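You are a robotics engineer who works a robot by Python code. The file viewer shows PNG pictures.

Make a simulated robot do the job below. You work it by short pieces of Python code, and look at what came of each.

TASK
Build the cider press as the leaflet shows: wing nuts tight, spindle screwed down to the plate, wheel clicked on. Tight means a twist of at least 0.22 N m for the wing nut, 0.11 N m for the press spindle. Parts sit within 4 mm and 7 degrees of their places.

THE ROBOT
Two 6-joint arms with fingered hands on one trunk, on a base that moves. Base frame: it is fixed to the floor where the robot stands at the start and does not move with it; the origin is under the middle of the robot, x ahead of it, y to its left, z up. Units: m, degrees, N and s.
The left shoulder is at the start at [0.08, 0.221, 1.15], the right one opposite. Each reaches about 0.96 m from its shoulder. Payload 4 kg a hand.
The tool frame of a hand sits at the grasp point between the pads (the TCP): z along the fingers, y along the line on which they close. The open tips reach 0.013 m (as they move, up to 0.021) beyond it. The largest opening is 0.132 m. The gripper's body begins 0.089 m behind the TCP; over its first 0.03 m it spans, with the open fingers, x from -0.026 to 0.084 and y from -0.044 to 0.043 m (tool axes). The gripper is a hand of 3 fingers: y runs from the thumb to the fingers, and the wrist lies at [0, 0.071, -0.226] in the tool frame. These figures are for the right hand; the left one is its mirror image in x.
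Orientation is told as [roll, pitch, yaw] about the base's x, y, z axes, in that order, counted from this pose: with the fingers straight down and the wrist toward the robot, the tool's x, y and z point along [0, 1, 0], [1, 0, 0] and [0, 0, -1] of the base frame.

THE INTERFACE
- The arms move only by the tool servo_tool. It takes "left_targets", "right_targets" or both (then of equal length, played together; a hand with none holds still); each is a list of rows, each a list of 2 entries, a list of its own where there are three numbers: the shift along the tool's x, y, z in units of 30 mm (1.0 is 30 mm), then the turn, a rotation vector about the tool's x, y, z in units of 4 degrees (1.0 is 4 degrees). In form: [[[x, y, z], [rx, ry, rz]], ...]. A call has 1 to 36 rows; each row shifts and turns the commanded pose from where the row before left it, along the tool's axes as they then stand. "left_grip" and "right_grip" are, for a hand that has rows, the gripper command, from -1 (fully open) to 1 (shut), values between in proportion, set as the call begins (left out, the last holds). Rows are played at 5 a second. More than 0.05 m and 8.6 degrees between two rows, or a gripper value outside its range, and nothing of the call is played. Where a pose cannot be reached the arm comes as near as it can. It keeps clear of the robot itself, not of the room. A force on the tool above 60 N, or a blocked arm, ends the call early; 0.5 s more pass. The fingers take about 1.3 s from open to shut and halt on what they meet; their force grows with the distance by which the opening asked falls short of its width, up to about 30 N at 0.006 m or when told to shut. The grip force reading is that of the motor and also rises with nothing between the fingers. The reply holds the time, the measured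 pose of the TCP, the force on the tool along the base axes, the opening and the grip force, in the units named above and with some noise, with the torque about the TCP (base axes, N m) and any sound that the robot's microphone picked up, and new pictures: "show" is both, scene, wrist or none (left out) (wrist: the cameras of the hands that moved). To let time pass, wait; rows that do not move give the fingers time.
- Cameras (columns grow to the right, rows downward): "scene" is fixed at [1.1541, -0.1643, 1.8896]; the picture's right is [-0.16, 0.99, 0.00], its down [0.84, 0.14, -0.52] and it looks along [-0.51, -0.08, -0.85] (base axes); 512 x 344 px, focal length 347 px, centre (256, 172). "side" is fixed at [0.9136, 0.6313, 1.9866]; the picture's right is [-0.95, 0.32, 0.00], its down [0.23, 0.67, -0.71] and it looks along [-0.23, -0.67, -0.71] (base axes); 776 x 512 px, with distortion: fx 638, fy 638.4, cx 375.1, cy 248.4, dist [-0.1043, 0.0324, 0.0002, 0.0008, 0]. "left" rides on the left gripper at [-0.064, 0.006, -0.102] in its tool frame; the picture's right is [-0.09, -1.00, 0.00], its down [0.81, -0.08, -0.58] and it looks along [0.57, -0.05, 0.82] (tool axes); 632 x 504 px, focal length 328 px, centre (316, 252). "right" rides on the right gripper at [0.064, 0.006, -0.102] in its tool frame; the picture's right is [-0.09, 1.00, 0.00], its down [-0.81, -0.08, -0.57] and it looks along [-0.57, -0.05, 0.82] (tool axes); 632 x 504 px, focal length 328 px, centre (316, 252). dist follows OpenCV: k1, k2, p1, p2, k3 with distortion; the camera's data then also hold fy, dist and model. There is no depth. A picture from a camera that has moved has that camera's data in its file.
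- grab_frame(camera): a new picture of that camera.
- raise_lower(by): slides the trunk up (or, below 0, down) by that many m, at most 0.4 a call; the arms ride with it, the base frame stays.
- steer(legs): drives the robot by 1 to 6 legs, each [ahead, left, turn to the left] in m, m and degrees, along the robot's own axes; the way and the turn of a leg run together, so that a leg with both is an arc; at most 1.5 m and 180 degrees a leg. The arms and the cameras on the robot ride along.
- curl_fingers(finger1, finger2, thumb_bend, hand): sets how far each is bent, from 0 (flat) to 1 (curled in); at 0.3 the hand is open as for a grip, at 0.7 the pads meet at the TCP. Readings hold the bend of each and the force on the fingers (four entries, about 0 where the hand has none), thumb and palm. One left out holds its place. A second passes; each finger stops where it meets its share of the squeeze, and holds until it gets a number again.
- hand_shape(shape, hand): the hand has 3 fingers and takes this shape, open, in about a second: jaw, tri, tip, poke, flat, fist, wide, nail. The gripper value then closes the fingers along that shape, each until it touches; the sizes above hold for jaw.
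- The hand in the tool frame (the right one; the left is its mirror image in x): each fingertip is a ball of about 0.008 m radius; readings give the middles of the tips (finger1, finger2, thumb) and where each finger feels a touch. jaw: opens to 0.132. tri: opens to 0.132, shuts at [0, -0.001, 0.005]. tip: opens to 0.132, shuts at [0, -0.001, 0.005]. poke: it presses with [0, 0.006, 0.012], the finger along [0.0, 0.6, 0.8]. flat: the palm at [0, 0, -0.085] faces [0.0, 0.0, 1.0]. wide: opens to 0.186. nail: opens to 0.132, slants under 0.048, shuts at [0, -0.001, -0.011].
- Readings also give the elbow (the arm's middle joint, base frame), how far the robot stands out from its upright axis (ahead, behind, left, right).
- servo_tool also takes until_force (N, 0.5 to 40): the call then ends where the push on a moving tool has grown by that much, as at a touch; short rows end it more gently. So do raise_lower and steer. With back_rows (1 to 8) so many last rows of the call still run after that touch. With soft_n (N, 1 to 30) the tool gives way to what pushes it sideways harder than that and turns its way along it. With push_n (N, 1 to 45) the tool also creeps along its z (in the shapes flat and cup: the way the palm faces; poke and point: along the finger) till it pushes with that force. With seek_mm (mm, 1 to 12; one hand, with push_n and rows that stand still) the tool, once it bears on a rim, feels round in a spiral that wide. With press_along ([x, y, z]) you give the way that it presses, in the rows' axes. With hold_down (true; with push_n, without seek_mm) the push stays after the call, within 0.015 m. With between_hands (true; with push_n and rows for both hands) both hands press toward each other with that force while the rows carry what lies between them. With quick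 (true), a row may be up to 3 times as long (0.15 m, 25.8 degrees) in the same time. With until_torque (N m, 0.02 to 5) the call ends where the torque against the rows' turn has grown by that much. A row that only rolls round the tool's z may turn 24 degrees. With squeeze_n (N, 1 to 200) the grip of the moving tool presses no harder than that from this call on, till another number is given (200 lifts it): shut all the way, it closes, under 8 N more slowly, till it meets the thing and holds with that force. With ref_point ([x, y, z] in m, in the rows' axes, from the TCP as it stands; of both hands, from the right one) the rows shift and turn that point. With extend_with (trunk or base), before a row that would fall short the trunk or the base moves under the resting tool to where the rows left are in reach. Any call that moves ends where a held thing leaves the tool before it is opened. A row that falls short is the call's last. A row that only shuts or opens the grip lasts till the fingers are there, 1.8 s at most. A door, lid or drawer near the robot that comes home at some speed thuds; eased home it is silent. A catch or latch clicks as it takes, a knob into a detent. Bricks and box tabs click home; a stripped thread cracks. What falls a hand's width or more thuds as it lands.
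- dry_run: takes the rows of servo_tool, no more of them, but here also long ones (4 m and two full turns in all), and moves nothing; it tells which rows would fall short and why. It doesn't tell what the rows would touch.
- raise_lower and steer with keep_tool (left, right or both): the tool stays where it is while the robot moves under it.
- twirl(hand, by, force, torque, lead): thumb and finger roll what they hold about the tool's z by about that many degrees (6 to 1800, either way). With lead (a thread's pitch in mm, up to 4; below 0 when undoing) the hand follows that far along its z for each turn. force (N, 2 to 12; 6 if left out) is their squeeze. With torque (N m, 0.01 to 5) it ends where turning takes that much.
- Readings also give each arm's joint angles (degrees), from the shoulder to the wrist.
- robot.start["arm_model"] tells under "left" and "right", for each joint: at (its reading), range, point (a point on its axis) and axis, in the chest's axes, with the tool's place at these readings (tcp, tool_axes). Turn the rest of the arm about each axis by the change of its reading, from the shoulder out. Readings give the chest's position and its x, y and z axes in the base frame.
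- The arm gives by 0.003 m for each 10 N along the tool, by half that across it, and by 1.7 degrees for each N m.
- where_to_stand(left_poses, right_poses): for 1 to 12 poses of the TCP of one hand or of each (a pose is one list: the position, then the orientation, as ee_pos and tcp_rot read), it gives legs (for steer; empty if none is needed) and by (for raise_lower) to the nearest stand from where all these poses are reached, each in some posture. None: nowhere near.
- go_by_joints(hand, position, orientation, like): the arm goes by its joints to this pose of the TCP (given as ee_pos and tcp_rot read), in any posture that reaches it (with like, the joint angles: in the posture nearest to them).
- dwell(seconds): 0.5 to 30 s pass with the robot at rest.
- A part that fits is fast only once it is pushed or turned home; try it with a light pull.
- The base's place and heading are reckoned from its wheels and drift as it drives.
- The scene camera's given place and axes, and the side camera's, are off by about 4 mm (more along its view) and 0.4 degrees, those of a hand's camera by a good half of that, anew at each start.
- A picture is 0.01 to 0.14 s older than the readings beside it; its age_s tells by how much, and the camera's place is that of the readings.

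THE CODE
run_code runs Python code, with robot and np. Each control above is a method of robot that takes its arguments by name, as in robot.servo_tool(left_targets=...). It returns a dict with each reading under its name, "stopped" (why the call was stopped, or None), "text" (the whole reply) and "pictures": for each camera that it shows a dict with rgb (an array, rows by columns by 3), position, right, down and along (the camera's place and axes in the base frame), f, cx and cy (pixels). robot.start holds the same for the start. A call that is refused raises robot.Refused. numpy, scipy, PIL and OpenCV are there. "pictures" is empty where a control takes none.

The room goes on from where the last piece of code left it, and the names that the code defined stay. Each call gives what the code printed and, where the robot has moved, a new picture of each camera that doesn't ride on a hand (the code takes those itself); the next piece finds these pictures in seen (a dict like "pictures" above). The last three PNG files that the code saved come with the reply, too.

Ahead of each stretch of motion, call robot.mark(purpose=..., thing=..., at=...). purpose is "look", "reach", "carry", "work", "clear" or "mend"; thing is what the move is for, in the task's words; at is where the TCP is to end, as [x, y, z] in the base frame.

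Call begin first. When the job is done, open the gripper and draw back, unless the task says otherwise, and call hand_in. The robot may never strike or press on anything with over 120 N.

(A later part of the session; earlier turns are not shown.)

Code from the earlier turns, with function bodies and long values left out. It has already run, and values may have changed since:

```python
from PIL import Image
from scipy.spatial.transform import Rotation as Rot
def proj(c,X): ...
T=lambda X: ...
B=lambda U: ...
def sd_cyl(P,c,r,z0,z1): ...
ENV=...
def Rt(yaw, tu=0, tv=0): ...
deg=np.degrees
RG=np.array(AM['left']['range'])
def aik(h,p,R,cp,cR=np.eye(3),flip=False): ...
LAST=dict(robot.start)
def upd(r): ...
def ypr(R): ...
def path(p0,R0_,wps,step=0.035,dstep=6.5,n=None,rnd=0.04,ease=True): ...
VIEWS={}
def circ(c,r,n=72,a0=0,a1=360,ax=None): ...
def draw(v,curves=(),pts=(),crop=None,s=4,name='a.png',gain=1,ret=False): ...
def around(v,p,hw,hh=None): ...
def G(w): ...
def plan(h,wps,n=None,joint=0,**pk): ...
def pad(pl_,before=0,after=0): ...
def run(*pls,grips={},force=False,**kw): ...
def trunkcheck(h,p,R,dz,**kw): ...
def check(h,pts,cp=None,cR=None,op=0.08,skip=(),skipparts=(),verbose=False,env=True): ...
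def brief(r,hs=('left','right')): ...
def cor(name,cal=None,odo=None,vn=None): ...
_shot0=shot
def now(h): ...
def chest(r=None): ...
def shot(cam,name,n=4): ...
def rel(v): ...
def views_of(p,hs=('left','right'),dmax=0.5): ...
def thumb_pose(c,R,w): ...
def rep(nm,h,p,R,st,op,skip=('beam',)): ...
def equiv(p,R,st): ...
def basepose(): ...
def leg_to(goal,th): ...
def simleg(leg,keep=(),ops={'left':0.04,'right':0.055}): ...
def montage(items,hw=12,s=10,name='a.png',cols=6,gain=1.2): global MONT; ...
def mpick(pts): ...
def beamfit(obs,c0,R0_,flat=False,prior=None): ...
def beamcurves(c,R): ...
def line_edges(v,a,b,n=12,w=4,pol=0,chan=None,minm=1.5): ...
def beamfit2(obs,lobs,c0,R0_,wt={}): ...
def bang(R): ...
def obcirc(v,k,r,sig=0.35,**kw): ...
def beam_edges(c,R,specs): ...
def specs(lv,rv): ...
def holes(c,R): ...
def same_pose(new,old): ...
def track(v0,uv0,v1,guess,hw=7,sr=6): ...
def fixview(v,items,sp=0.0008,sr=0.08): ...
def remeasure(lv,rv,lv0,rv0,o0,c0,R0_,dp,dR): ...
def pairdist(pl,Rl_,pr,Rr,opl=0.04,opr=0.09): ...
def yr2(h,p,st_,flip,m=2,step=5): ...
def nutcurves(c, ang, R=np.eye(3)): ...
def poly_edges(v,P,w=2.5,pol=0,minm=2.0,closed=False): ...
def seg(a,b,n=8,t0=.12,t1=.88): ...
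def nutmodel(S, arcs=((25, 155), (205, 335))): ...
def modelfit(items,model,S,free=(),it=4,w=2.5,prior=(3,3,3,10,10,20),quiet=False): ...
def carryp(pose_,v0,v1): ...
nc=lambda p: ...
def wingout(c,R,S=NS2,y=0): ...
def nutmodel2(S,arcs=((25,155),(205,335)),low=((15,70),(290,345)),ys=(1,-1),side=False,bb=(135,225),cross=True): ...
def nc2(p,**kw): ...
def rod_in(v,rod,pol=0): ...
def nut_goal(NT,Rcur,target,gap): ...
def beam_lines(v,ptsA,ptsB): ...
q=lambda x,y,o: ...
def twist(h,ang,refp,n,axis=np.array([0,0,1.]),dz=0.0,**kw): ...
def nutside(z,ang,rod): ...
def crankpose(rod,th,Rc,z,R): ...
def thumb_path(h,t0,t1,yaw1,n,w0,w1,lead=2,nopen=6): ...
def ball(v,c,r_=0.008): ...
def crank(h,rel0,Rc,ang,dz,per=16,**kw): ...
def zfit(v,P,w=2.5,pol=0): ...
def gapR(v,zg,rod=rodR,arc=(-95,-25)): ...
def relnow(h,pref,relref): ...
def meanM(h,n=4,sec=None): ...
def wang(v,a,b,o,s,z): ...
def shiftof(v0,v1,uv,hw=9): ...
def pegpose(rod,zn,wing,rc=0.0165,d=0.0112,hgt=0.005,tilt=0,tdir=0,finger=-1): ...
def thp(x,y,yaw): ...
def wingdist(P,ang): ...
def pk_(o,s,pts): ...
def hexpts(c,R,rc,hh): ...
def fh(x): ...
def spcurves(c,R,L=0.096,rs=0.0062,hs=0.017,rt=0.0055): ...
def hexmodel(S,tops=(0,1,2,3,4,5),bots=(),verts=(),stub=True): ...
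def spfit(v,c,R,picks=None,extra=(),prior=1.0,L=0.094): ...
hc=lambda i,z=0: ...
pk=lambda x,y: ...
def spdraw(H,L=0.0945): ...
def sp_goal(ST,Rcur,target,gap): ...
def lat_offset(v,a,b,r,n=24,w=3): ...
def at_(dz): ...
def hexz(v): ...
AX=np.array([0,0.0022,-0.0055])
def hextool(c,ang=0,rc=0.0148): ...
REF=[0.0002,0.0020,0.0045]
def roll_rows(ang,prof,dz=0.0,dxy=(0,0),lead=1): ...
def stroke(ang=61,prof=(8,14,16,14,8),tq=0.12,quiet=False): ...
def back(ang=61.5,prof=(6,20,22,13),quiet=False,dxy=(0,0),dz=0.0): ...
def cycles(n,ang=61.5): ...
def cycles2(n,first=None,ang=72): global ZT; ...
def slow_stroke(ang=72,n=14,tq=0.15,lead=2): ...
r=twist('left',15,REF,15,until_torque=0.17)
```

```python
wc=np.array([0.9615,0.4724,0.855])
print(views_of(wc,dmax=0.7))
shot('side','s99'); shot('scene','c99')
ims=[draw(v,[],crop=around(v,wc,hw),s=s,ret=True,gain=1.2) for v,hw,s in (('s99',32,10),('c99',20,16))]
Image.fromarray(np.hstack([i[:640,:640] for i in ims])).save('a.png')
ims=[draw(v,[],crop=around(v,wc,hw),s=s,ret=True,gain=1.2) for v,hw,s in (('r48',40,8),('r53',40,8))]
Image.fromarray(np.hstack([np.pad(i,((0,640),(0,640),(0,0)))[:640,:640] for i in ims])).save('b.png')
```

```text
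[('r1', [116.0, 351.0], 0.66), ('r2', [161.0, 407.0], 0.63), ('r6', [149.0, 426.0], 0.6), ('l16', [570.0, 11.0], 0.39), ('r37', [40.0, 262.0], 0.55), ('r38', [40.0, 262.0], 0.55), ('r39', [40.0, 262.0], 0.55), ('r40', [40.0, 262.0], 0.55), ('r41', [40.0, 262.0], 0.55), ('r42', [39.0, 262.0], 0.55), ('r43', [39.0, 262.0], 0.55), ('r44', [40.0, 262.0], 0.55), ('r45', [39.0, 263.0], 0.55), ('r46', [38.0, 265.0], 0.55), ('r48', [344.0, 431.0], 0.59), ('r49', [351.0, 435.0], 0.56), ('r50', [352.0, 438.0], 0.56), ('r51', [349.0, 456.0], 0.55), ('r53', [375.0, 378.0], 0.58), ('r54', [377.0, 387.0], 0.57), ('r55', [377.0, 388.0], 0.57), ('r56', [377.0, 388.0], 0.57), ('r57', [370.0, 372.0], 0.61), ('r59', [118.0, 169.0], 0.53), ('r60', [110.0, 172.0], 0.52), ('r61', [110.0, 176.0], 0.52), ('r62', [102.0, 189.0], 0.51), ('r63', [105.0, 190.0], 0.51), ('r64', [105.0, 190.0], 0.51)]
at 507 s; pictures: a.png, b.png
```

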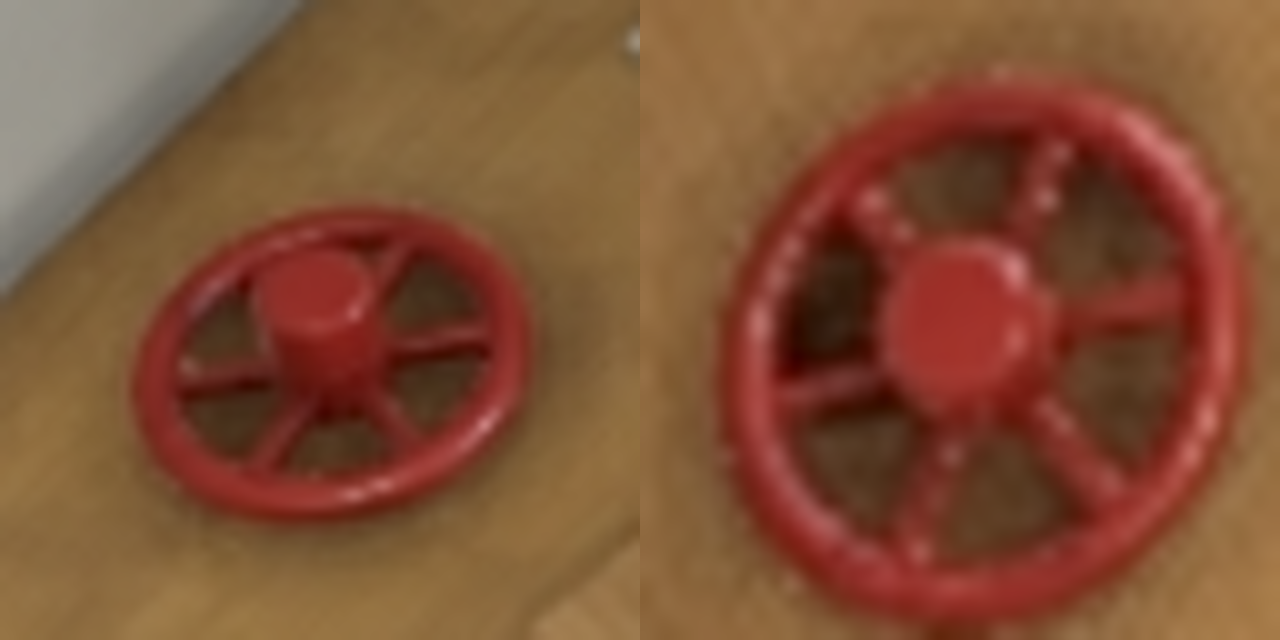

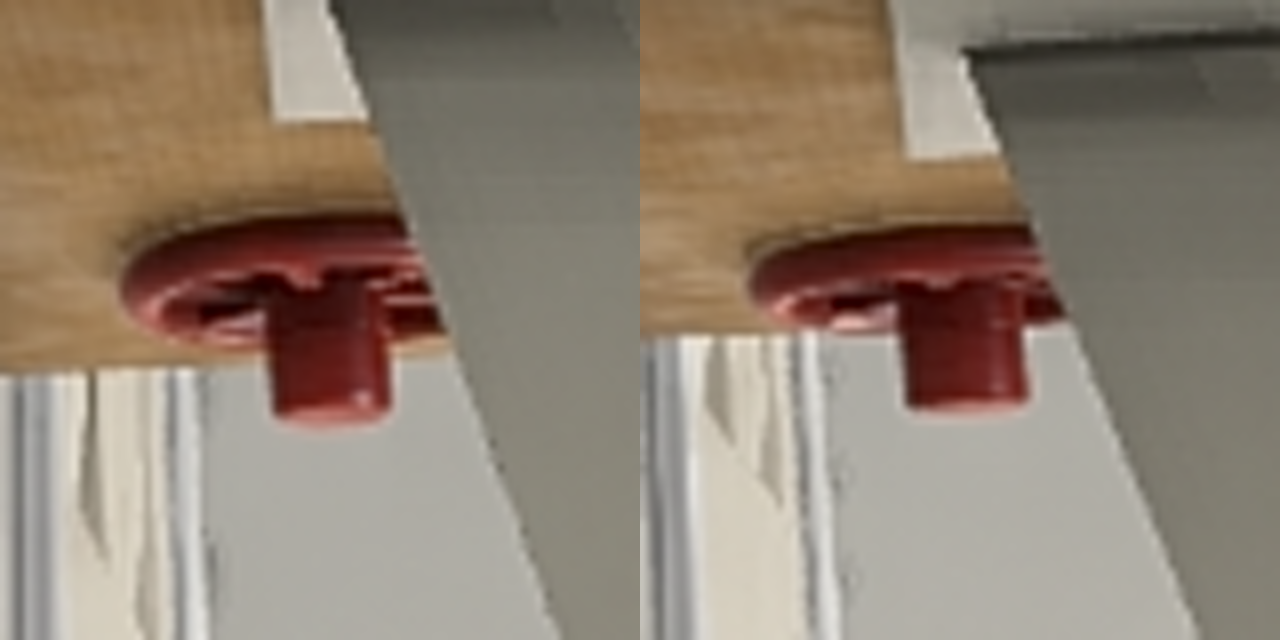

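```python
import inspect
for cam,nm in (('side','s100'),('scene','c100'),('left','l100')):
    d=shot(cam,nm)
import os
print(os.getcwd())
from PIL import Image
for nm in ('s100','c100','l100'):
    print(nm, type(VIEWS[nm]) if 'VIEWS' in globals() else '')
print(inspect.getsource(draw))
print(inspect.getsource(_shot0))
st=chest(); print(st)
for h in ('left','right'):
    p,R=now(h); print(h,p.round(4),ypr(R)); rep(h,h,p,R,st,0.04,skip=('spindle',))
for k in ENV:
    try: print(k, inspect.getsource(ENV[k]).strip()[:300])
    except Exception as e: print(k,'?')
```

```text
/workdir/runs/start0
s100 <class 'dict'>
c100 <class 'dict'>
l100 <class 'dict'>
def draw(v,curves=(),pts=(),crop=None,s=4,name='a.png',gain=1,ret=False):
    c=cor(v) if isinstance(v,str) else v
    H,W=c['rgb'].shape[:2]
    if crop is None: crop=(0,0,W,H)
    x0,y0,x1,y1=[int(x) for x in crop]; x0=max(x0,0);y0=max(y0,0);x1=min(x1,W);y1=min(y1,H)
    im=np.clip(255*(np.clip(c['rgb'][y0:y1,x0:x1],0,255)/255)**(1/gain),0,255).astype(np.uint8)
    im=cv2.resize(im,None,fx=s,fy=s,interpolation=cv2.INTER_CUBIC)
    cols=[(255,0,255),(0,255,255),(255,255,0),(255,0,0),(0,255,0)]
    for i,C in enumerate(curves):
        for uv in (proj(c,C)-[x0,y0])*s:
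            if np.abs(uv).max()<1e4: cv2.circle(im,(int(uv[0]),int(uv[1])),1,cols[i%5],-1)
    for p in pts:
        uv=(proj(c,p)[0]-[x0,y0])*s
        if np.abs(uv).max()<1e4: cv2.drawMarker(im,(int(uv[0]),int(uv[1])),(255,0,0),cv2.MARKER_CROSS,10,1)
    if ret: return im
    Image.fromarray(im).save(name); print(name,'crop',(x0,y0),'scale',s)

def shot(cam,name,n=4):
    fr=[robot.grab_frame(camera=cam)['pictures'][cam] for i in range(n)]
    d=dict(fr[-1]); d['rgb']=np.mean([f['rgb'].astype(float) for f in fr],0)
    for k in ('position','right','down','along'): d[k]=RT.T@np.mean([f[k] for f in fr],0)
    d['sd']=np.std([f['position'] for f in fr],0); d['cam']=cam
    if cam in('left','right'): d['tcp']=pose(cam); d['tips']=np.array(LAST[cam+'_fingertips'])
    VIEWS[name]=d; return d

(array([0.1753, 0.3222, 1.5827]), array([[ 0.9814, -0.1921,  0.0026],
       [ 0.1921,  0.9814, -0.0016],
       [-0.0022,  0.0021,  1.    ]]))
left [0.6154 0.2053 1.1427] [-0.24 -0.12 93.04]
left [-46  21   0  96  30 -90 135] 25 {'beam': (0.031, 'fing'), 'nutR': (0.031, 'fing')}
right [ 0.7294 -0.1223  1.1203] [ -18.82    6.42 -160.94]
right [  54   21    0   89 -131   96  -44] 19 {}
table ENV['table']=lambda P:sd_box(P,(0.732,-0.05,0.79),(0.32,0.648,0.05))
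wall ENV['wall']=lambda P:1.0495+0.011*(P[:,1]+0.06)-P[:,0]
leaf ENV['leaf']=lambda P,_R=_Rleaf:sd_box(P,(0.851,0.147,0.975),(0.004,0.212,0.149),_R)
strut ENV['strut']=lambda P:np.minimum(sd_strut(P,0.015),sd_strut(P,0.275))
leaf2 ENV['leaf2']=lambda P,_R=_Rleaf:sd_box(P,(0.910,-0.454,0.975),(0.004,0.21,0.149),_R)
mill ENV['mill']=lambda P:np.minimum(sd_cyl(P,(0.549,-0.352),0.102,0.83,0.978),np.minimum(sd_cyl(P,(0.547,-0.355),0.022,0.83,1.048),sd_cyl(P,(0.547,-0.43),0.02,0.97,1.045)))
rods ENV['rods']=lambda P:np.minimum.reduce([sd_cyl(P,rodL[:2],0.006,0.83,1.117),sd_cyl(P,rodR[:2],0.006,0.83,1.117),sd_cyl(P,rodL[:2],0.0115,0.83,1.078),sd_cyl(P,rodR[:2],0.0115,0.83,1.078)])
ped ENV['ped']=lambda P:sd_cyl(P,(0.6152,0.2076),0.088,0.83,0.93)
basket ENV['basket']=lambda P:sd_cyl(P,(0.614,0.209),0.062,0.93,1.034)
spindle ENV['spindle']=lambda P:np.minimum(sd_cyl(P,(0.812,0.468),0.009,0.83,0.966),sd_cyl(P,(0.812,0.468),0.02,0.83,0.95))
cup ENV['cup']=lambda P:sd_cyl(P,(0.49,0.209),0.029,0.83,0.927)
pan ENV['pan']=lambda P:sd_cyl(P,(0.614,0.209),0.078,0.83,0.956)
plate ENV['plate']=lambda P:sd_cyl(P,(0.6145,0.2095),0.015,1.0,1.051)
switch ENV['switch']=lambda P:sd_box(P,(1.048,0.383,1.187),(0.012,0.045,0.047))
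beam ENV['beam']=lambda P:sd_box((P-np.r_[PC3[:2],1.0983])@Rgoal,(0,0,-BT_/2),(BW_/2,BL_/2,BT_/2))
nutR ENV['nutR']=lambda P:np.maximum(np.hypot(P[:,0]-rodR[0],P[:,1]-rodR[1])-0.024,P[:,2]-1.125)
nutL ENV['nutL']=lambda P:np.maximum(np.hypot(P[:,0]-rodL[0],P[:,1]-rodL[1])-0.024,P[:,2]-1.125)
at 507 s; pictures: none, as the robot has not moved
```

```python
WH=np.array([0.9615,0.4724,0.868])
draw('s100',s=2,name='a.png')
uv=proj(cor('s100'),WH)[0]; print(uv)
draw('s100',curves=[circ((WH[0],WH[1],0.845),0.0475),circ(WH,0.0135)],crop=(uv[0]-60,uv[1]-50,uv[0]+60,uv[1]+50),s=8,name='b.png')
draw('c100',s=2,name='c.png')
print([k for k in VIEWS])
```

```text
a.png crop (0, 0) scale 2
[197.4989 299.0902]
b.png crop (137, 249) scale 8
c.png crop (0, 0) scale 2
['r_pre', 'l1', 'r1', 'r0', 'side', 'scene', 'l2', 'l3', 'l4', 'l5', 'l6', 'r2', 's2', 'r3', 'l7', 'r4', 'r5', 'r6', 'l8', 'r7', 'l9', 'r8', 'l10', 'r9', 'l11', 'r10', 'l12', 'c2', 's_held', 'r11', 'l13', 'r12', 'l14', 'r13', 'l15', 'r14', 'r15', 'r16', 'r17', 'l16', 'r18', 'l17', 'r19', 'r20', 'l18', 'r21', 'l19', 'r22', 'l20', 'r23', 'l21', 'r24', 'l22', 'sc30', 'sd30', 'r25', 'l23', 'r26', 'r27', 'r28', 'l24', 'r29', 'l25', 'r30', 'l26', 'r31', 'r32', 'r33', 'r34', 'r35', 'l27', 'r36', 'l28', 'l29', 'r37', 'l30', 'l31', 'l32', 'r38', 'l33', 'r39', 'l34', 'r40', 'l35', 'r41', 'l36', 'l37', 'l38', 'r42', 'l39', 'r43', 'l40', 'r44', 'sd31', 'sc31', 'r45', 'l41', 'r46', 'l42', 'r47', 'r48', 'l43', 'r49', 'r50', 'r51', 'r52', 'r53', 'r54', 'r55', 'r56', 'r57', 'r58', 'r59', 'l44', 'r60', 'l45', 'r61', 'l46', 'r62', 'l47', 'r63', 'l48', 'l49', 'r64', 's49', 'l50', 'r65', 'l51', 'l52', 'l53', 'r66', 'l54', 'r67', 'l55', 'r68', 'l56', 'r69', 'l57', 'r70', 'l58', 'r71', 'l59', 'r72', 'r73', 'l60', 'r74', 'l61', 'l62', 'r75',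 'l63', 'r76', 'l64', 'r77', 'l65', 'r78', 'l66', 'r79', 'l67', 'r80', 'l68', 'r81', 'l69', 'l70', 'l71', 'r82', 'l72', 'r83', 'l73', 'r84', 'l74', 'r85', 'r86', 'l75', 'r87', 'l76', 'r88', 'l77', 'c77', 's77', 'l78', 'r89', 'l79', 'r90', 'l80', 'r91', 'l81', 'r92', 'l82', 'l83', 'l84', 'r93', 'l85', 'r94', 'l86', 'r95', 'l87', 'r96', 'l88', 'r97', 'l89', 'r98', 'l90', 'l91', 'r99', 'l92', 'r100', 'l93', 'l94', 'l95', 'r101', 'l96', 'r102', 'l97', 'r103', 'l98', 'r104', 'l99', 's99', 'c99', 's100', 'c100', 'l100']
at 507 s; pictures: a.png, b.png, c.png
```

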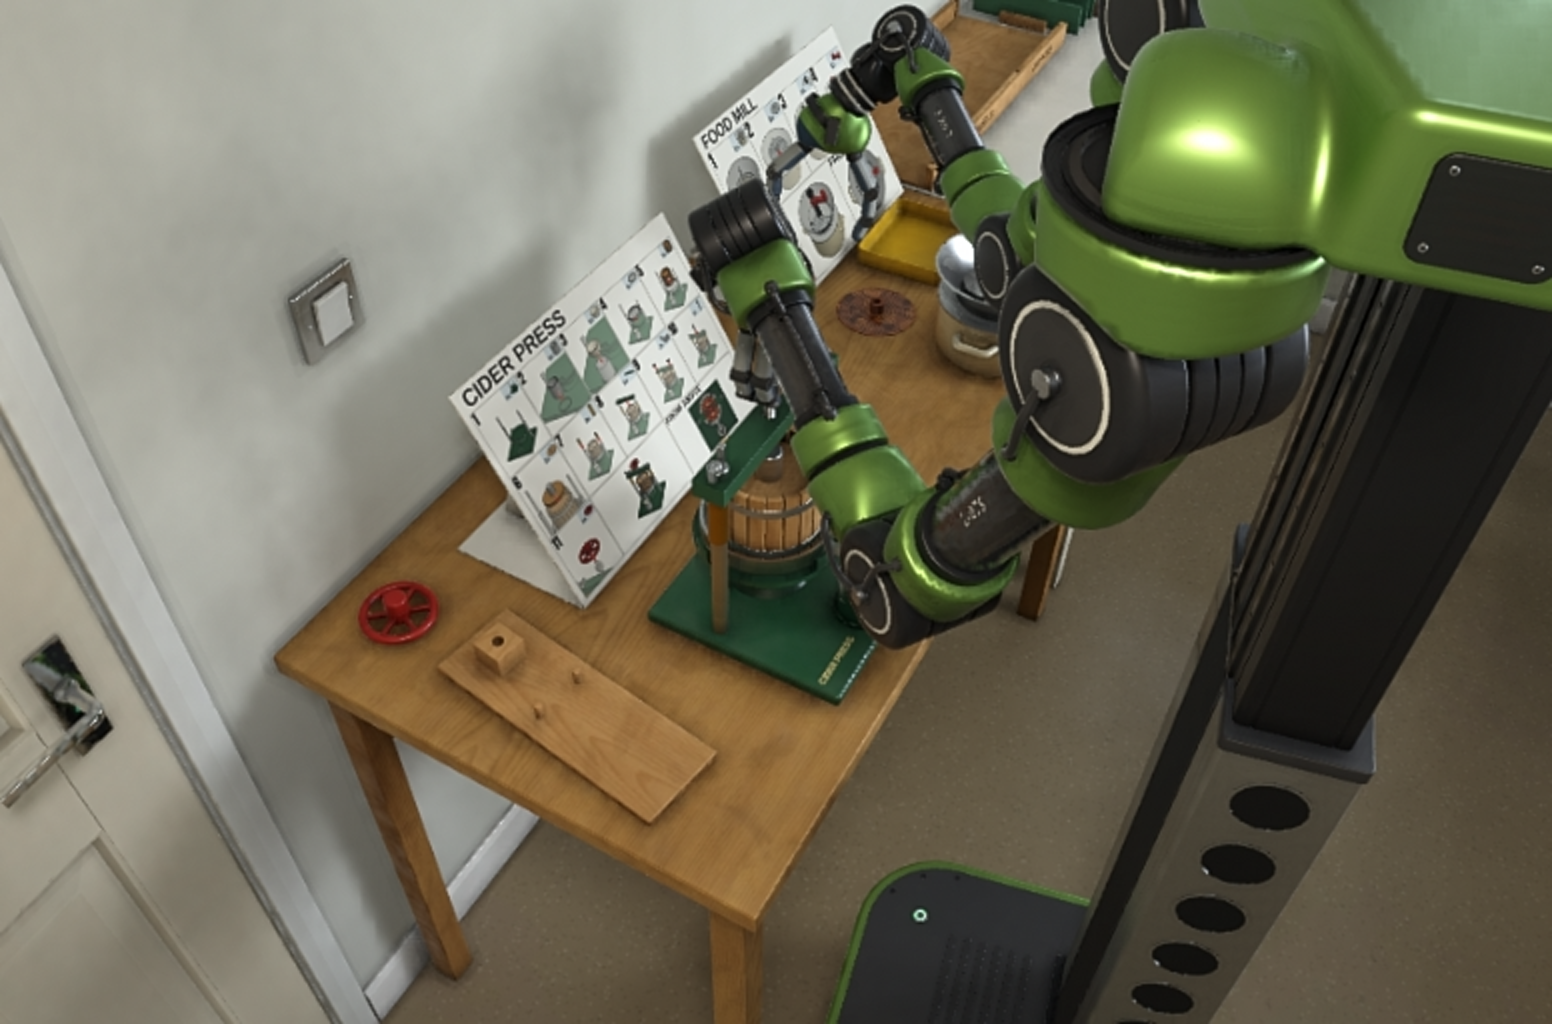

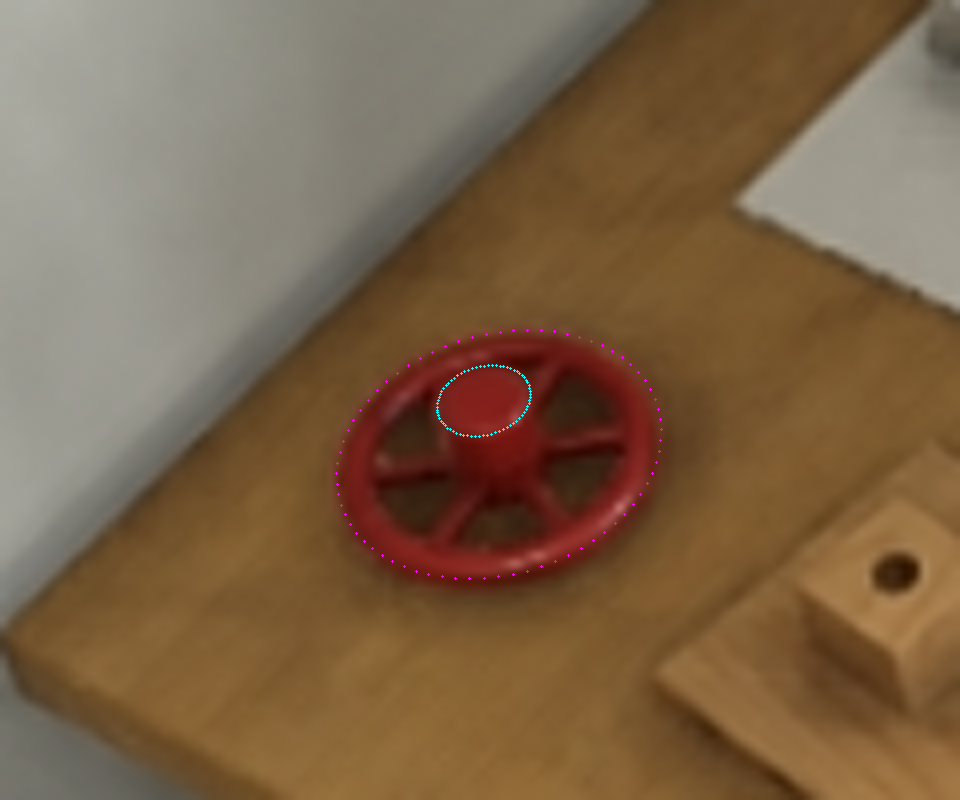

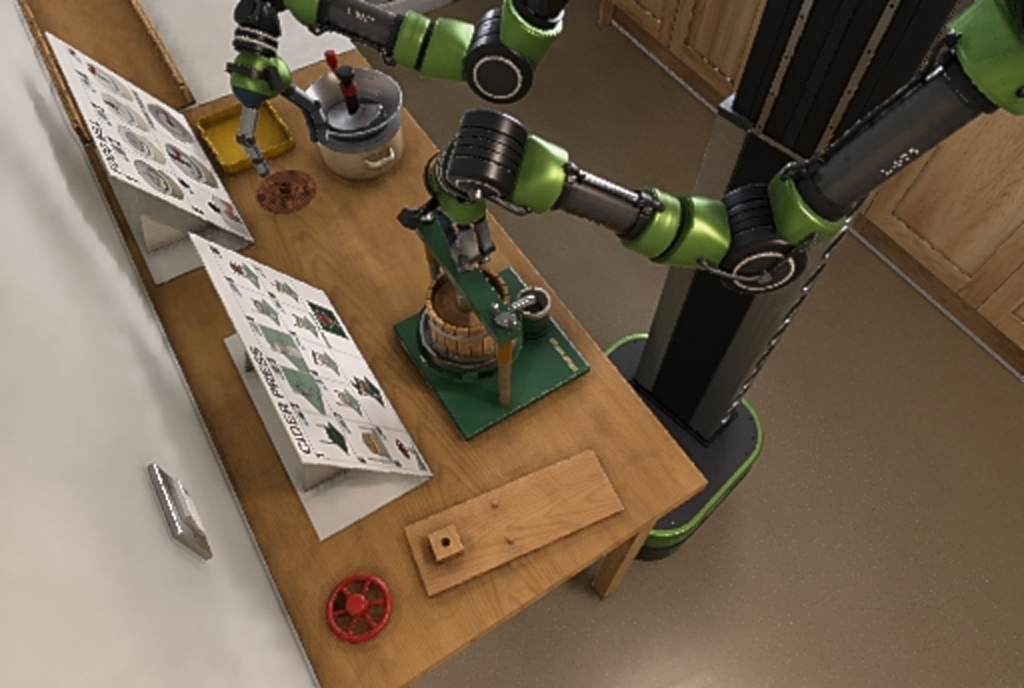

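```python
ENV['spindle']=lambda P:np.minimum(sd_cyl(P,(0.6153,0.2095),0.006,1.0,1.166),sd_cyl(P,(0.6153,0.2095),0.015,1.13,1.150))
ENV['block']=lambda P:sd_cyl(P,(0.812,0.468),0.028,0.83,0.885)
pg=np.array([0.9615,0.4724,0.8655])
cp,cR=chest()
pr,Rr=now('right')
for cz in (1.40,1.36,1.33,1.30,1.27,1.25,1.22,1.2,1.15):
    s_=(np.r_[cp[:2],cz],cR)
    print('cz',cz,'left yaw',yr2('left',pg,s_,False))
    for y in (120,135,150,165):
        rep('   L%d'%y,'left',pg,Rt(y),s_,0.05,skip=())
    rep('   R','right',pr,Rr,s_,0.092,skip=())
```

```text
cz 1.4 left yaw []
   L120 unreachable
   L135 unreachable
   L150 unreachable
   L165 unreachable
   R [  54   33    0  102 -126  112  -23] 3 {}
cz 1.36 left yaw []
   L120 unreachable
   L135 unreachable
   L150 unreachable
   L165 unreachable
   R [  54   37    0  103 -124  115  -19] 0 {}
cz 1.33 left yaw []
   L120 unreachable
   L135 unreachable
   L150 unreachable
   L165 unreachable
   R [  54   41    0  103 -123  117  -16] -2 {}
cz 1.3 left yaw [(np.int64(165), np.int64(165)), (np.int64(185), np.int64(185))]
   L120 unreachable
   L135 unreachable
   L150 unreachable
   L165 [-16  64   0  19   9 -44 166] 6 {'table': (0.033, 'fing'), 'wall': (0.029, 'fing')}
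   R [  54   44    0  103 -121  119  -12] -4 {}
cz 1.27 left yaw [(np.int64(145), np.int64(165)), (np.int64(185), np.int64(200))]
   L120 unreachable
   L135 unreachable
   L150 [-15  64   0  24  21 -53 146] 12 {'table': (0.033, 'fing')}
   L165 [-16  61   0  31   8 -52 168] 4 {'table': (0.033, 'fing'), 'wall': (0.029, 'fing')}
   R [  54   48    0  103 -120  120   -9] -5 {}
cz 1.25 left yaw [(np.int64(140), np.int64(165)), (np.int64(185), np.int64(210))]
   L120 unreachable
   L135 unreachable
   L150 [-15  63   0  30  20 -57 148] 18 {'table': (0.033, 'fing')}
   L165 [-16  60   0  35   8 -56 168] 4 {'table': (0.033, 'fing'), 'wall': (0.029, 'fing')}
   R [  54   50    0  102 -119  121   -7] -6 {}
cz 1.22 left yaw [(np.int64(130), np.int64(165)), (np.int64(185), np.int64(215))]
   L120 unreachable
   L135 [-14  68   0  25  29 -64 131] 13 {'table': (0.033, 'fing'), 'wall': (0.032, 'cam')}
   L150 [-15  63   0  35  19 -62 150] 22 {'table': (0.033, 'fing')}
   L165 [-16  61   0  39   7 -61 169] 3 {'table': (0.033, 'fing'), 'wall': (0.029, 'fing')}
   R [  54   54    0  101 -117  122   -5] -7 {}
cz 1.2 left yaw [(np.int64(130), np.int64(165)), (np.int64(185), np.int64(220))]
   L120 unreachable
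   L135 [-14  67   0  29  28 -67 133] 17 {'table': (0.033, 'fing'), 'wall': (0.032, 'cam')}
   L150 [-15  63   0  38  18 -65 151] 21 {'table': (0.033, 'fing')}
   L165 [-16  61   0  42   7 -63 169] 3 {'table': (0.033, 'fing'), 'wall': (0.029, 'fing')}
   R [  54   57    0  100 -116  123   -3] -8 {}
cz 1.15 left yaw [(np.int64(125), np.int64(160)), (np.int64(185), np.int64(225))]
   L120 unreachable
   L135 [-14  69   0  35  27 -73 137] 23 {'table': (0.033, 'fing'), 'wall': (0.032, 'cam')}
   L150 [-15  65   0  42  18 -71 153] 19 {'table': (0.033, 'fing')}
   L165 [-16  63   0  45   7 -69 170] 2 {'table': (0.033, 'fing'), 'wall': (0.029, 'fing')}
   R [  54   63    0   97 -114  125    1] -10 {}
at 507 s; pictures: none, as the robot has not moved
```

```python
print(RG)
def campix(h,p,R,X):
    s=1 if h=='right' else -1
    c=p+R@np.array([0.064*s,0.006,-0.102])
    if h=='right': rt=np.array([-0.09,1,0]);dn=np.array([-0.81,-0.08,-0.57]);al=np.array([-0.57,-0.05,0.82])
    else: rt=np.array([-0.09,-1,0]);dn=np.array([0.81,-0.08,-0.58]);al=np.array([0.57,-0.05,0.82])
    d=R.T@(np.array(X)-c); return np.array([316+328*d@rt/(d@al),252+328*d@dn/(d@al)]).round(),c.round(3),round(float(np.linalg.norm(d)),3)
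STUB=np.array([0.6153,0.2103,1.166])
print(campix('right',pr,Rr,STUB))
res=[]
for dz in (0,-0.02):
  for du in (0,-0.03,-0.06):
    for yaw in (-170,-160,-150):
      for tu in (15,20,25,30):
        for tv in (0,-5,-10,-15,-20):
            p=pr+[du,0,dz]; R=Rt(yaw,tu,tv); m=99; cl=9
            for cz in np.linspace(1.23,1.584,5):
                k=aik('right',p,R,np.r_[cp[:2],cz],cR,True)
                if k is None: m=-99;break
                m=min(m,k['m'])
            if m>=6:
                px=campix('right',p,R,STUB)
                ang=deg(Rot.from_matrix(Rr.T@R).magnitude())
                if 60<px[0][0]<570 and 30<px[0][1]<470: res.append((round(ang+1000*np.hypot(du,dz)/5,1),du,dz,yaw,tu,tv,round(m),px))
res.sort(key=lambda x:x[0])
for r_ in res[:15]: print(r_)
```

```text
[[-107.  107.]
 [ -66.  124.]
 [   0.    0.]
 [   2.  147.]
 [-164.  164.]
 [-115.  115.]
 [-172.  172.]]
(array([338., 458.]), array([ 0.746, -0.215,  1.195]), 0.446)
(np.float64(17.6), 0, 0, -170, 30, -15, 7, (array([375., 423.]), array([ 0.72 , -0.229,  1.176]), 0.451))
(np.float64(18.3), 0, 0, -160, 30, -15, 7, (array([326., 426.]), array([ 0.73 , -0.227,  1.18 ]), 0.452))
(np.float64(19.6), 0, 0, -170, 25, -20, 9, (array([372., 460.]), array([ 0.712, -0.223,  1.183]), 0.445))
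(np.float64(20.9), 0, 0, -160, 25, -20, 9, (array([318., 462.]), array([ 0.722, -0.222,  1.188]), 0.446))
(np.float64(21.1), 0, 0, -170, 30, -20, 11, (array([369., 430.]), array([ 0.715, -0.229,  1.175]), 0.45))
(np.float64(21.6), 0, -0.02, -170, 30, -15, 8, (array([371., 441.]), array([ 0.72 , -0.229,  1.156]), 0.451))
(np.float64(22.3), 0, -0.02, -160, 30, -15, 7, (array([319., 444.]), array([ 0.73 , -0.227,  1.16 ]), 0.452))
(np.float64(22.6), 0, 0, -160, 30, -20, 10, (array([319., 433.]), array([ 0.725, -0.227,  1.18 ]), 0.451))
(np.float64(25.1), 0, -0.02, -170, 30, -20, 11, (array([364., 449.]), array([ 0.715, -0.229,  1.155]), 0.45))
(np.float64(25.6), -0.03, 0, -170, 25, -20, 7, (array([347., 448.]), array([ 0.682, -0.223,  1.183]), 0.439))
(np.float64(26.2), 0, 0, -150, 25, -20, 8, (array([264., 461.]), array([ 0.731, -0.218,  1.193]), 0.445))
(np.float64(26.6), 0, -0.02, -160, 30, -20, 11, (array([312., 451.]), array([ 0.725, -0.227,  1.16 ]), 0.451))
(np.float64(26.8), -0.03, -0.02, -170, 25, -20, 8, (array([341., 468.]), array([ 0.682, -0.223,  1.163]), 0.439))
(np.float64(26.9), -0.03, 0, -160, 25, -20, 7, (array([295., 449.]), array([ 0.692, -0.222,  1.188]), 0.439))
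(np.float64(27.1), -0.03, 0, -170, 30, -20, 9, (array([346., 420.]), array([ 0.685, -0.229,  1.175]), 0.445))
at 507 s; pictures: none, as the robot has not moved
```

```python
pr2=pr+[0,0,-0.015]; Rr2=Rt(-160,30,-15)
for cz in np.linspace(1.23,1.584,6):
    rep('R %.2f'%cz,'right',pr2,Rr2,(np.r_[cp[:2],cz],cR),0.092,skip=())
for p in ((0.92,0.47,1.27),(0.92,0.47,1.25),(0.93,0.47,1.28),(0.925,0.47,1.285)):
    for y in (140,150):
        rep('L %s %d'%(p,y),'left',p,Rt(y),(cp,cR),0.048,skip=())
pl,Rl=now('left')
pup=np.array([0.6155,0.208,1.195])
ppre=np.array([0.925,0.472,1.275])
pts=path(pup,Rl,[(pup+[0.06,0.06,0.035],Rt(100)),(ppre,Rt(150))],step=0.042,dstep=7)
check('left',pts,op=0.048,verbose=True)
trunkcheck('left',ppre,Rt(150),-0.345,op=0.048)
print(G(0.048), robot.start['text'][:10] if 0 else '')
print(LAST['text'])
```

```text
R 1.23 [  60   45    0  105 -104  108   -9] 7 {}
R 1.30 [  60   37    0  105 -106  106  -17] 9 {}
R 1.37 [  60   30    0  103 -108  103  -26] 12 {}
R 1.44 [  60   24    0   98 -110  100  -36] 15 {}
R 1.51 [  60   20    0   91 -112   96  -46] 19 {}
R 1.58 [  60   18    0   82 -112   92  -56] 23 {}
L (0.92, 0.47, 1.27) 140 [-14  55   0  58  23 -80 146] 26 {}
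L (0.92, 0.47, 1.27) 150 [-15  54   0  60  17 -77 156] 16 {}
L (0.92, 0.47, 1.25) 140 [-14  54   0  56  23 -77 145] 27 {}
L (0.92, 0.47, 1.25) 150 [-15  53   0  59  17 -75 155] 17 {}
L (0.93, 0.47, 1.28) 140 [-14  58   0  54  23 -79 145] 27 {}
L (0.93, 0.47, 1.28) 150 [-15  56   0  57  17 -76 156] 16 {}
L (0.925, 0.47, 1.285) 140 [-14  57   0  56  23 -80 146] 26 {}
L (0.925, 0.47, 1.285) 150 [-15  56   0  59  17 -78 156] 16 {}
0 [0.63  0.222 1.203] [-43.  25.   0. 101.  31. -98. 139.] 17 (0.031, 'spindle', 'fing')
1 [0.655 0.248 1.218] [ -39.   27.    0.  101.   32. -100.  139.] 15 (0.054, 'spindle', 'fing')
2 [0.683 0.273 1.229] [ -36.   29.    0.   99.   32. -100.  140.] 15 (0.087, 'spindle', 'fing')
3 [0.712 0.298 1.237] [-32.  31.   0.  97.  31. -99. 141.] 16 (0.099, 'nutL', 'fing')
4 [0.742 0.322 1.242] [-29.  33.   0.  94.  29. -97. 143.] 18 (0.104, 'nutL', 'fing')
5 [0.772 0.347 1.247] [-26.  36.   0.  90.  27. -95. 145.] 20 (0.109, 'nutL', 'fing')
6 [0.802 0.371 1.253] [-24.  39.   0.  86.  26. -93. 147.] 22 (0.141, 'nutL', 'elbow')
7 [0.832 0.396 1.258] [-21.  42.   0.  81.  24. -90. 149.] 23 (0.149, 'nutL', 'elbow')
8 [0.862 0.42  1.264] [-19.  46.   0.  75.  22. -86. 151.] 21 (0.133, 'wall', 'cam')
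9 [0.892 0.445 1.269] [-17.  50.   0.  68.  19. -82. 153.] 19 (0.108, 'wall', 'fing')
10 [0.914 0.463 1.273] [-16.  53.   0.  62.  18. -79. 155.] 17 (0.083, 'wall', 'fing')
11 [0.925 0.472 1.275] [-15.  55.   0.  58.  17. -77. 156.] 16 (0.072, 'wall', 'fing')
left rows 12 margin 15 max dq 7 clear (0.031, 'spindle', 'fing', 0) q end [-15.  55.   0.  58.  17. -77. 156.]
left trunk move clear (0.055, 'switch', 'fing', np.float64(0.25))
0.2727272727272727 
clock: 507.5
left_ee_pos: [0.5635, -0.3233, 1.1425]
left_tcp_rot: [-0.3, -0.2, 44.8]
left_contact_force: [0.1, -1.0, -0.5]
left_moment: [0.03, -0.04, 0.09]
left_width: 0.0239
left_finger_force: 19.8
left_shape: tip
left_bend: [0.64, 0.64, 0.63]
left_finger forces: [8.5, 10.9, 0.1, 0.1, 18.2, 0.0]
left_fingertips: [[-0.0116, 0.0188, 0.0047], [0.012, 0.0181, 0.0048], [0.0006, -0.0188, 0.0024]]
left_touch: [[-0.0081, 0.013, 0.0042], [0.009, 0.0142, 0.0052], [0.0003, -0.0128, 0.0029]]
left_joint angles: [-45.7, 20.3, 0.0, 97.2, 30.2, -90.1, 135.2]
left_elbow: [0.57, 0.0522, 1.2453]
right_ee_pos: [0.3948, -0.6268, 1.1203]
right_tcp_rot: [-18.9, 6.5, 150.8]
right_contact_force: [-0.6, -0.4, 0.9]
right_moment: [-0.03, 0.02, 0.05]
right_width: 0.0924
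right_finger_force: 0.1
right_shape: wide
right_bend: [0.42, 0.42, 0.42]
right_finger forces: [0.0, 0.1, 0.0, 0.0, 0.0, 0.0]
right_fingertips: [[0.0112, 0.0533, 0.0047], [-0.0117, 0.054, 0.0049], [0.0, -0.0555, 0.0048]]
right_joint angles: [53.8, 20.8, 0.0, 88.9, -130.9, 95.8, -44.3]
right_elbow: [0.281, -0.3067, 1.245]
left joints allow a turn about the tool's z of: [50.0, -30.0]
trunk travel left (down, up): [-0.837, 0.003]
robot x, y, heading: [0.354, 0.0891, -37.3]
stands out: [0.538, 0.29, 0.319, 0.695]
chest position: [0.3568, 0.0823, 1.5827]
chest axes: [[0.7966, -0.6045, -0.0022], [0.6045, 0.7966, 0.0021], [0.0005, -0.003, 1.0]]
stopped in row 4 (left hand): the torque grew by the amount asked; the commanded pose is now the measured one
at 507 s; pictures: none, as the robot has not moved
```

```python
robot.mark(purpose='clear',thing='press spindle',at=[float(x) for x in B(pup)])
p1=plan('left',[(pup,Rt(93))],step=0.024,ease=False); pad(p1,before=2)
r=run(p1,grips={'left':G(0.048)})
if r is not None and not r['stopped'] and r['left_width']>0.04:
    robot.mark(purpose='reach',thing='wheel',at=[float(x) for x in B(ppre)])
    p1=plan('left',[(pup+[0.06,0.06,0.035],Rt(100)),(ppre,Rt(147))],step=0.042,dstep=7)
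    p2=plan('right',[(pr2,Rr2)],n=8)
    check('left',p1['pts'],op=0.048); check('right',p2['pts'],op=0.092)
    r=run(p1,p2)
shot('left','l101'); shot('right','r105')
draw('l101',curves=[circ((WH[0],WH[1],0.845),0.0475),circ(WH,0.0135)],s=2,name='a.png')
draw('r105',s=2,name='b.png')
```

```text
left T [0.6161 0.2105 1.1953] [-0.5 -0.3 93.1] F [-0.2  0.8  0.1] M [0.021 0.008 0.   ] w 0.047 gf 0.0 q [-45  24   0 102  31 -97 139]
  at [0.6156 0.209  1.195 ] [-0.34 -0.19 92.78] err mm [0.1 1.  0. ]
left rows 12 margin 15 max dq 7 clear (0.03, 'spindle', 'fing', 0) q end [-15.  55.   0.  58.  19. -78. 153.]
right rows 8 margin 20 max dq 3 clear (0.119, 'nutR', 'elbow', 0) q end [  60.   18.    0.   82. -112.   92.  -56.]
left T [0.9229 0.4742 1.2736] [  0.1   0.1 147.3] F [0.9 0.1 0.4] M [-0.005 -0.036  0.02 ] w 0.047 gf 0.0 q [-15  54   0  60  19 -78 153]
right T [ 0.7309 -0.1204  1.1041] [ -23.8   23.8 -161.1] F [ 0.9 -0.2 -0.5] M [ 0.022 -0.006 -0.02 ] w 0.0924 gf 0.1 q [  60   18    0   83 -112   92  -56]
  at [0.9233 0.471  1.2749] [  0.15   0.06 147.12] err mm [-1.7 -1.  -0.1]
  at [ 0.7285 -0.1225  1.1046] [ -23.79   23.9  -161.27] err mm [-0.9 -0.3 -0.7]
a.png crop (0, 0) scale 2
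b.png crop (0, 0) scale 2
at 513 s; pictures: scene, side, a.png, b.png
```

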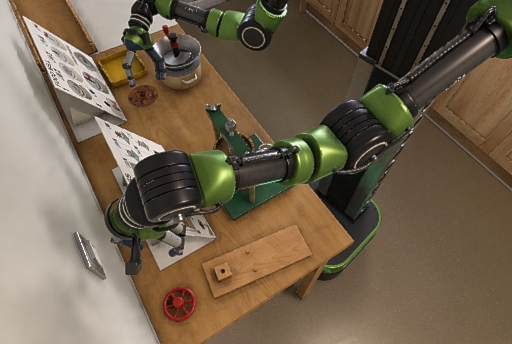

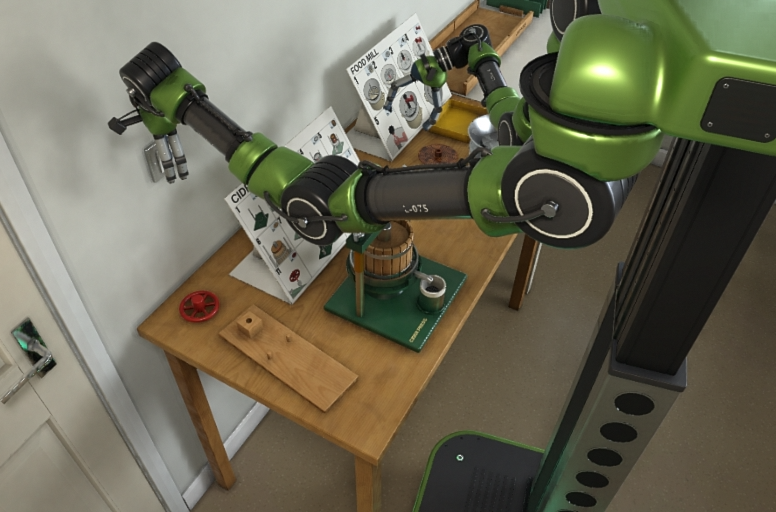

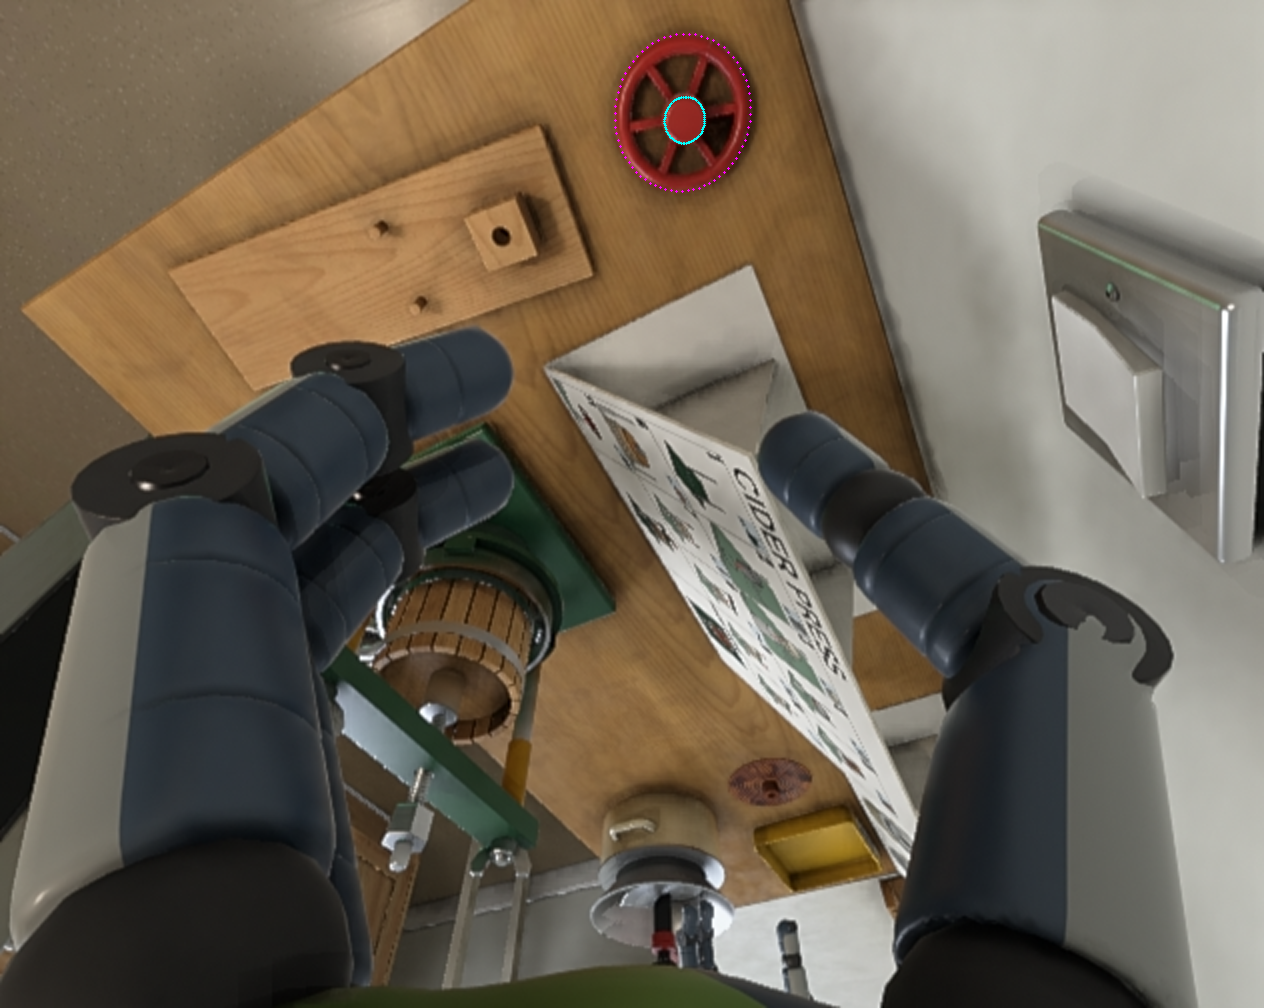

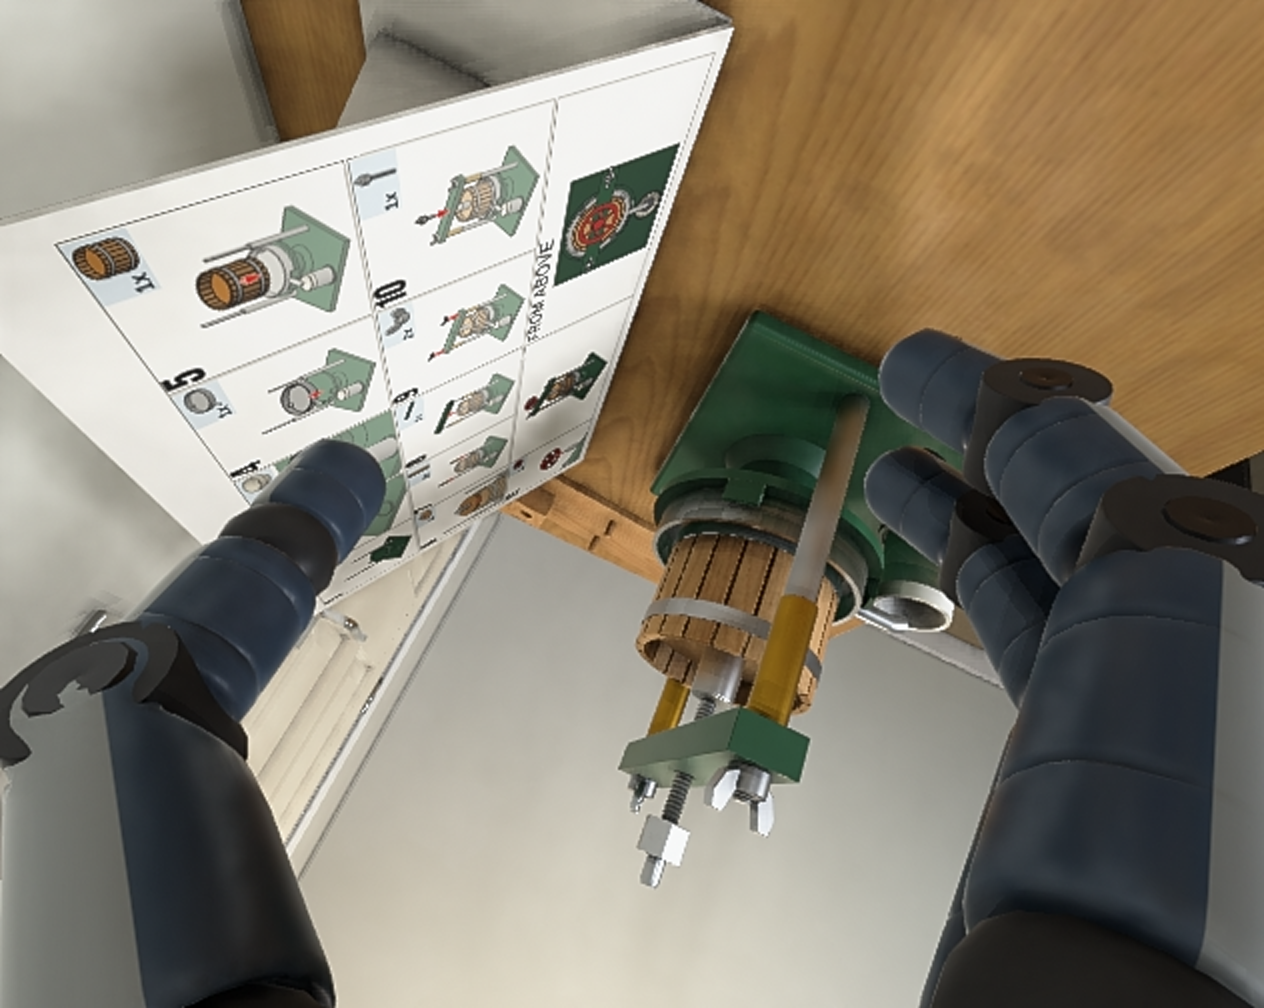

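```python
shot('right','r105',8); shot('left','l101',8)
uv=proj(cor('r105'),STUB)[0]
draw('r105',crop=(uv[0]-35,uv[1]-50,uv[0]+45,uv[1]+25),s=12,name='a.png')
uv=proj(cor('l101'),STUB)[0]
draw('l101',crop=(uv[0]-35,uv[1]-50,uv[0]+45,uv[1]+25),s=12,name='b.png')
uv=proj(cor('l99'),STUB)[0]
draw('l99',crop=(uv[0]-70,uv[1]-90,uv[0]+70,uv[1]+50),s=7,name='c.png')
```

```text
a.png crop (287, 392) scale 12
b.png crop (163, 382) scale 12
c.png crop (235, 178) scale 7
at 513 s; pictures: a.png, b.png, c.png
```

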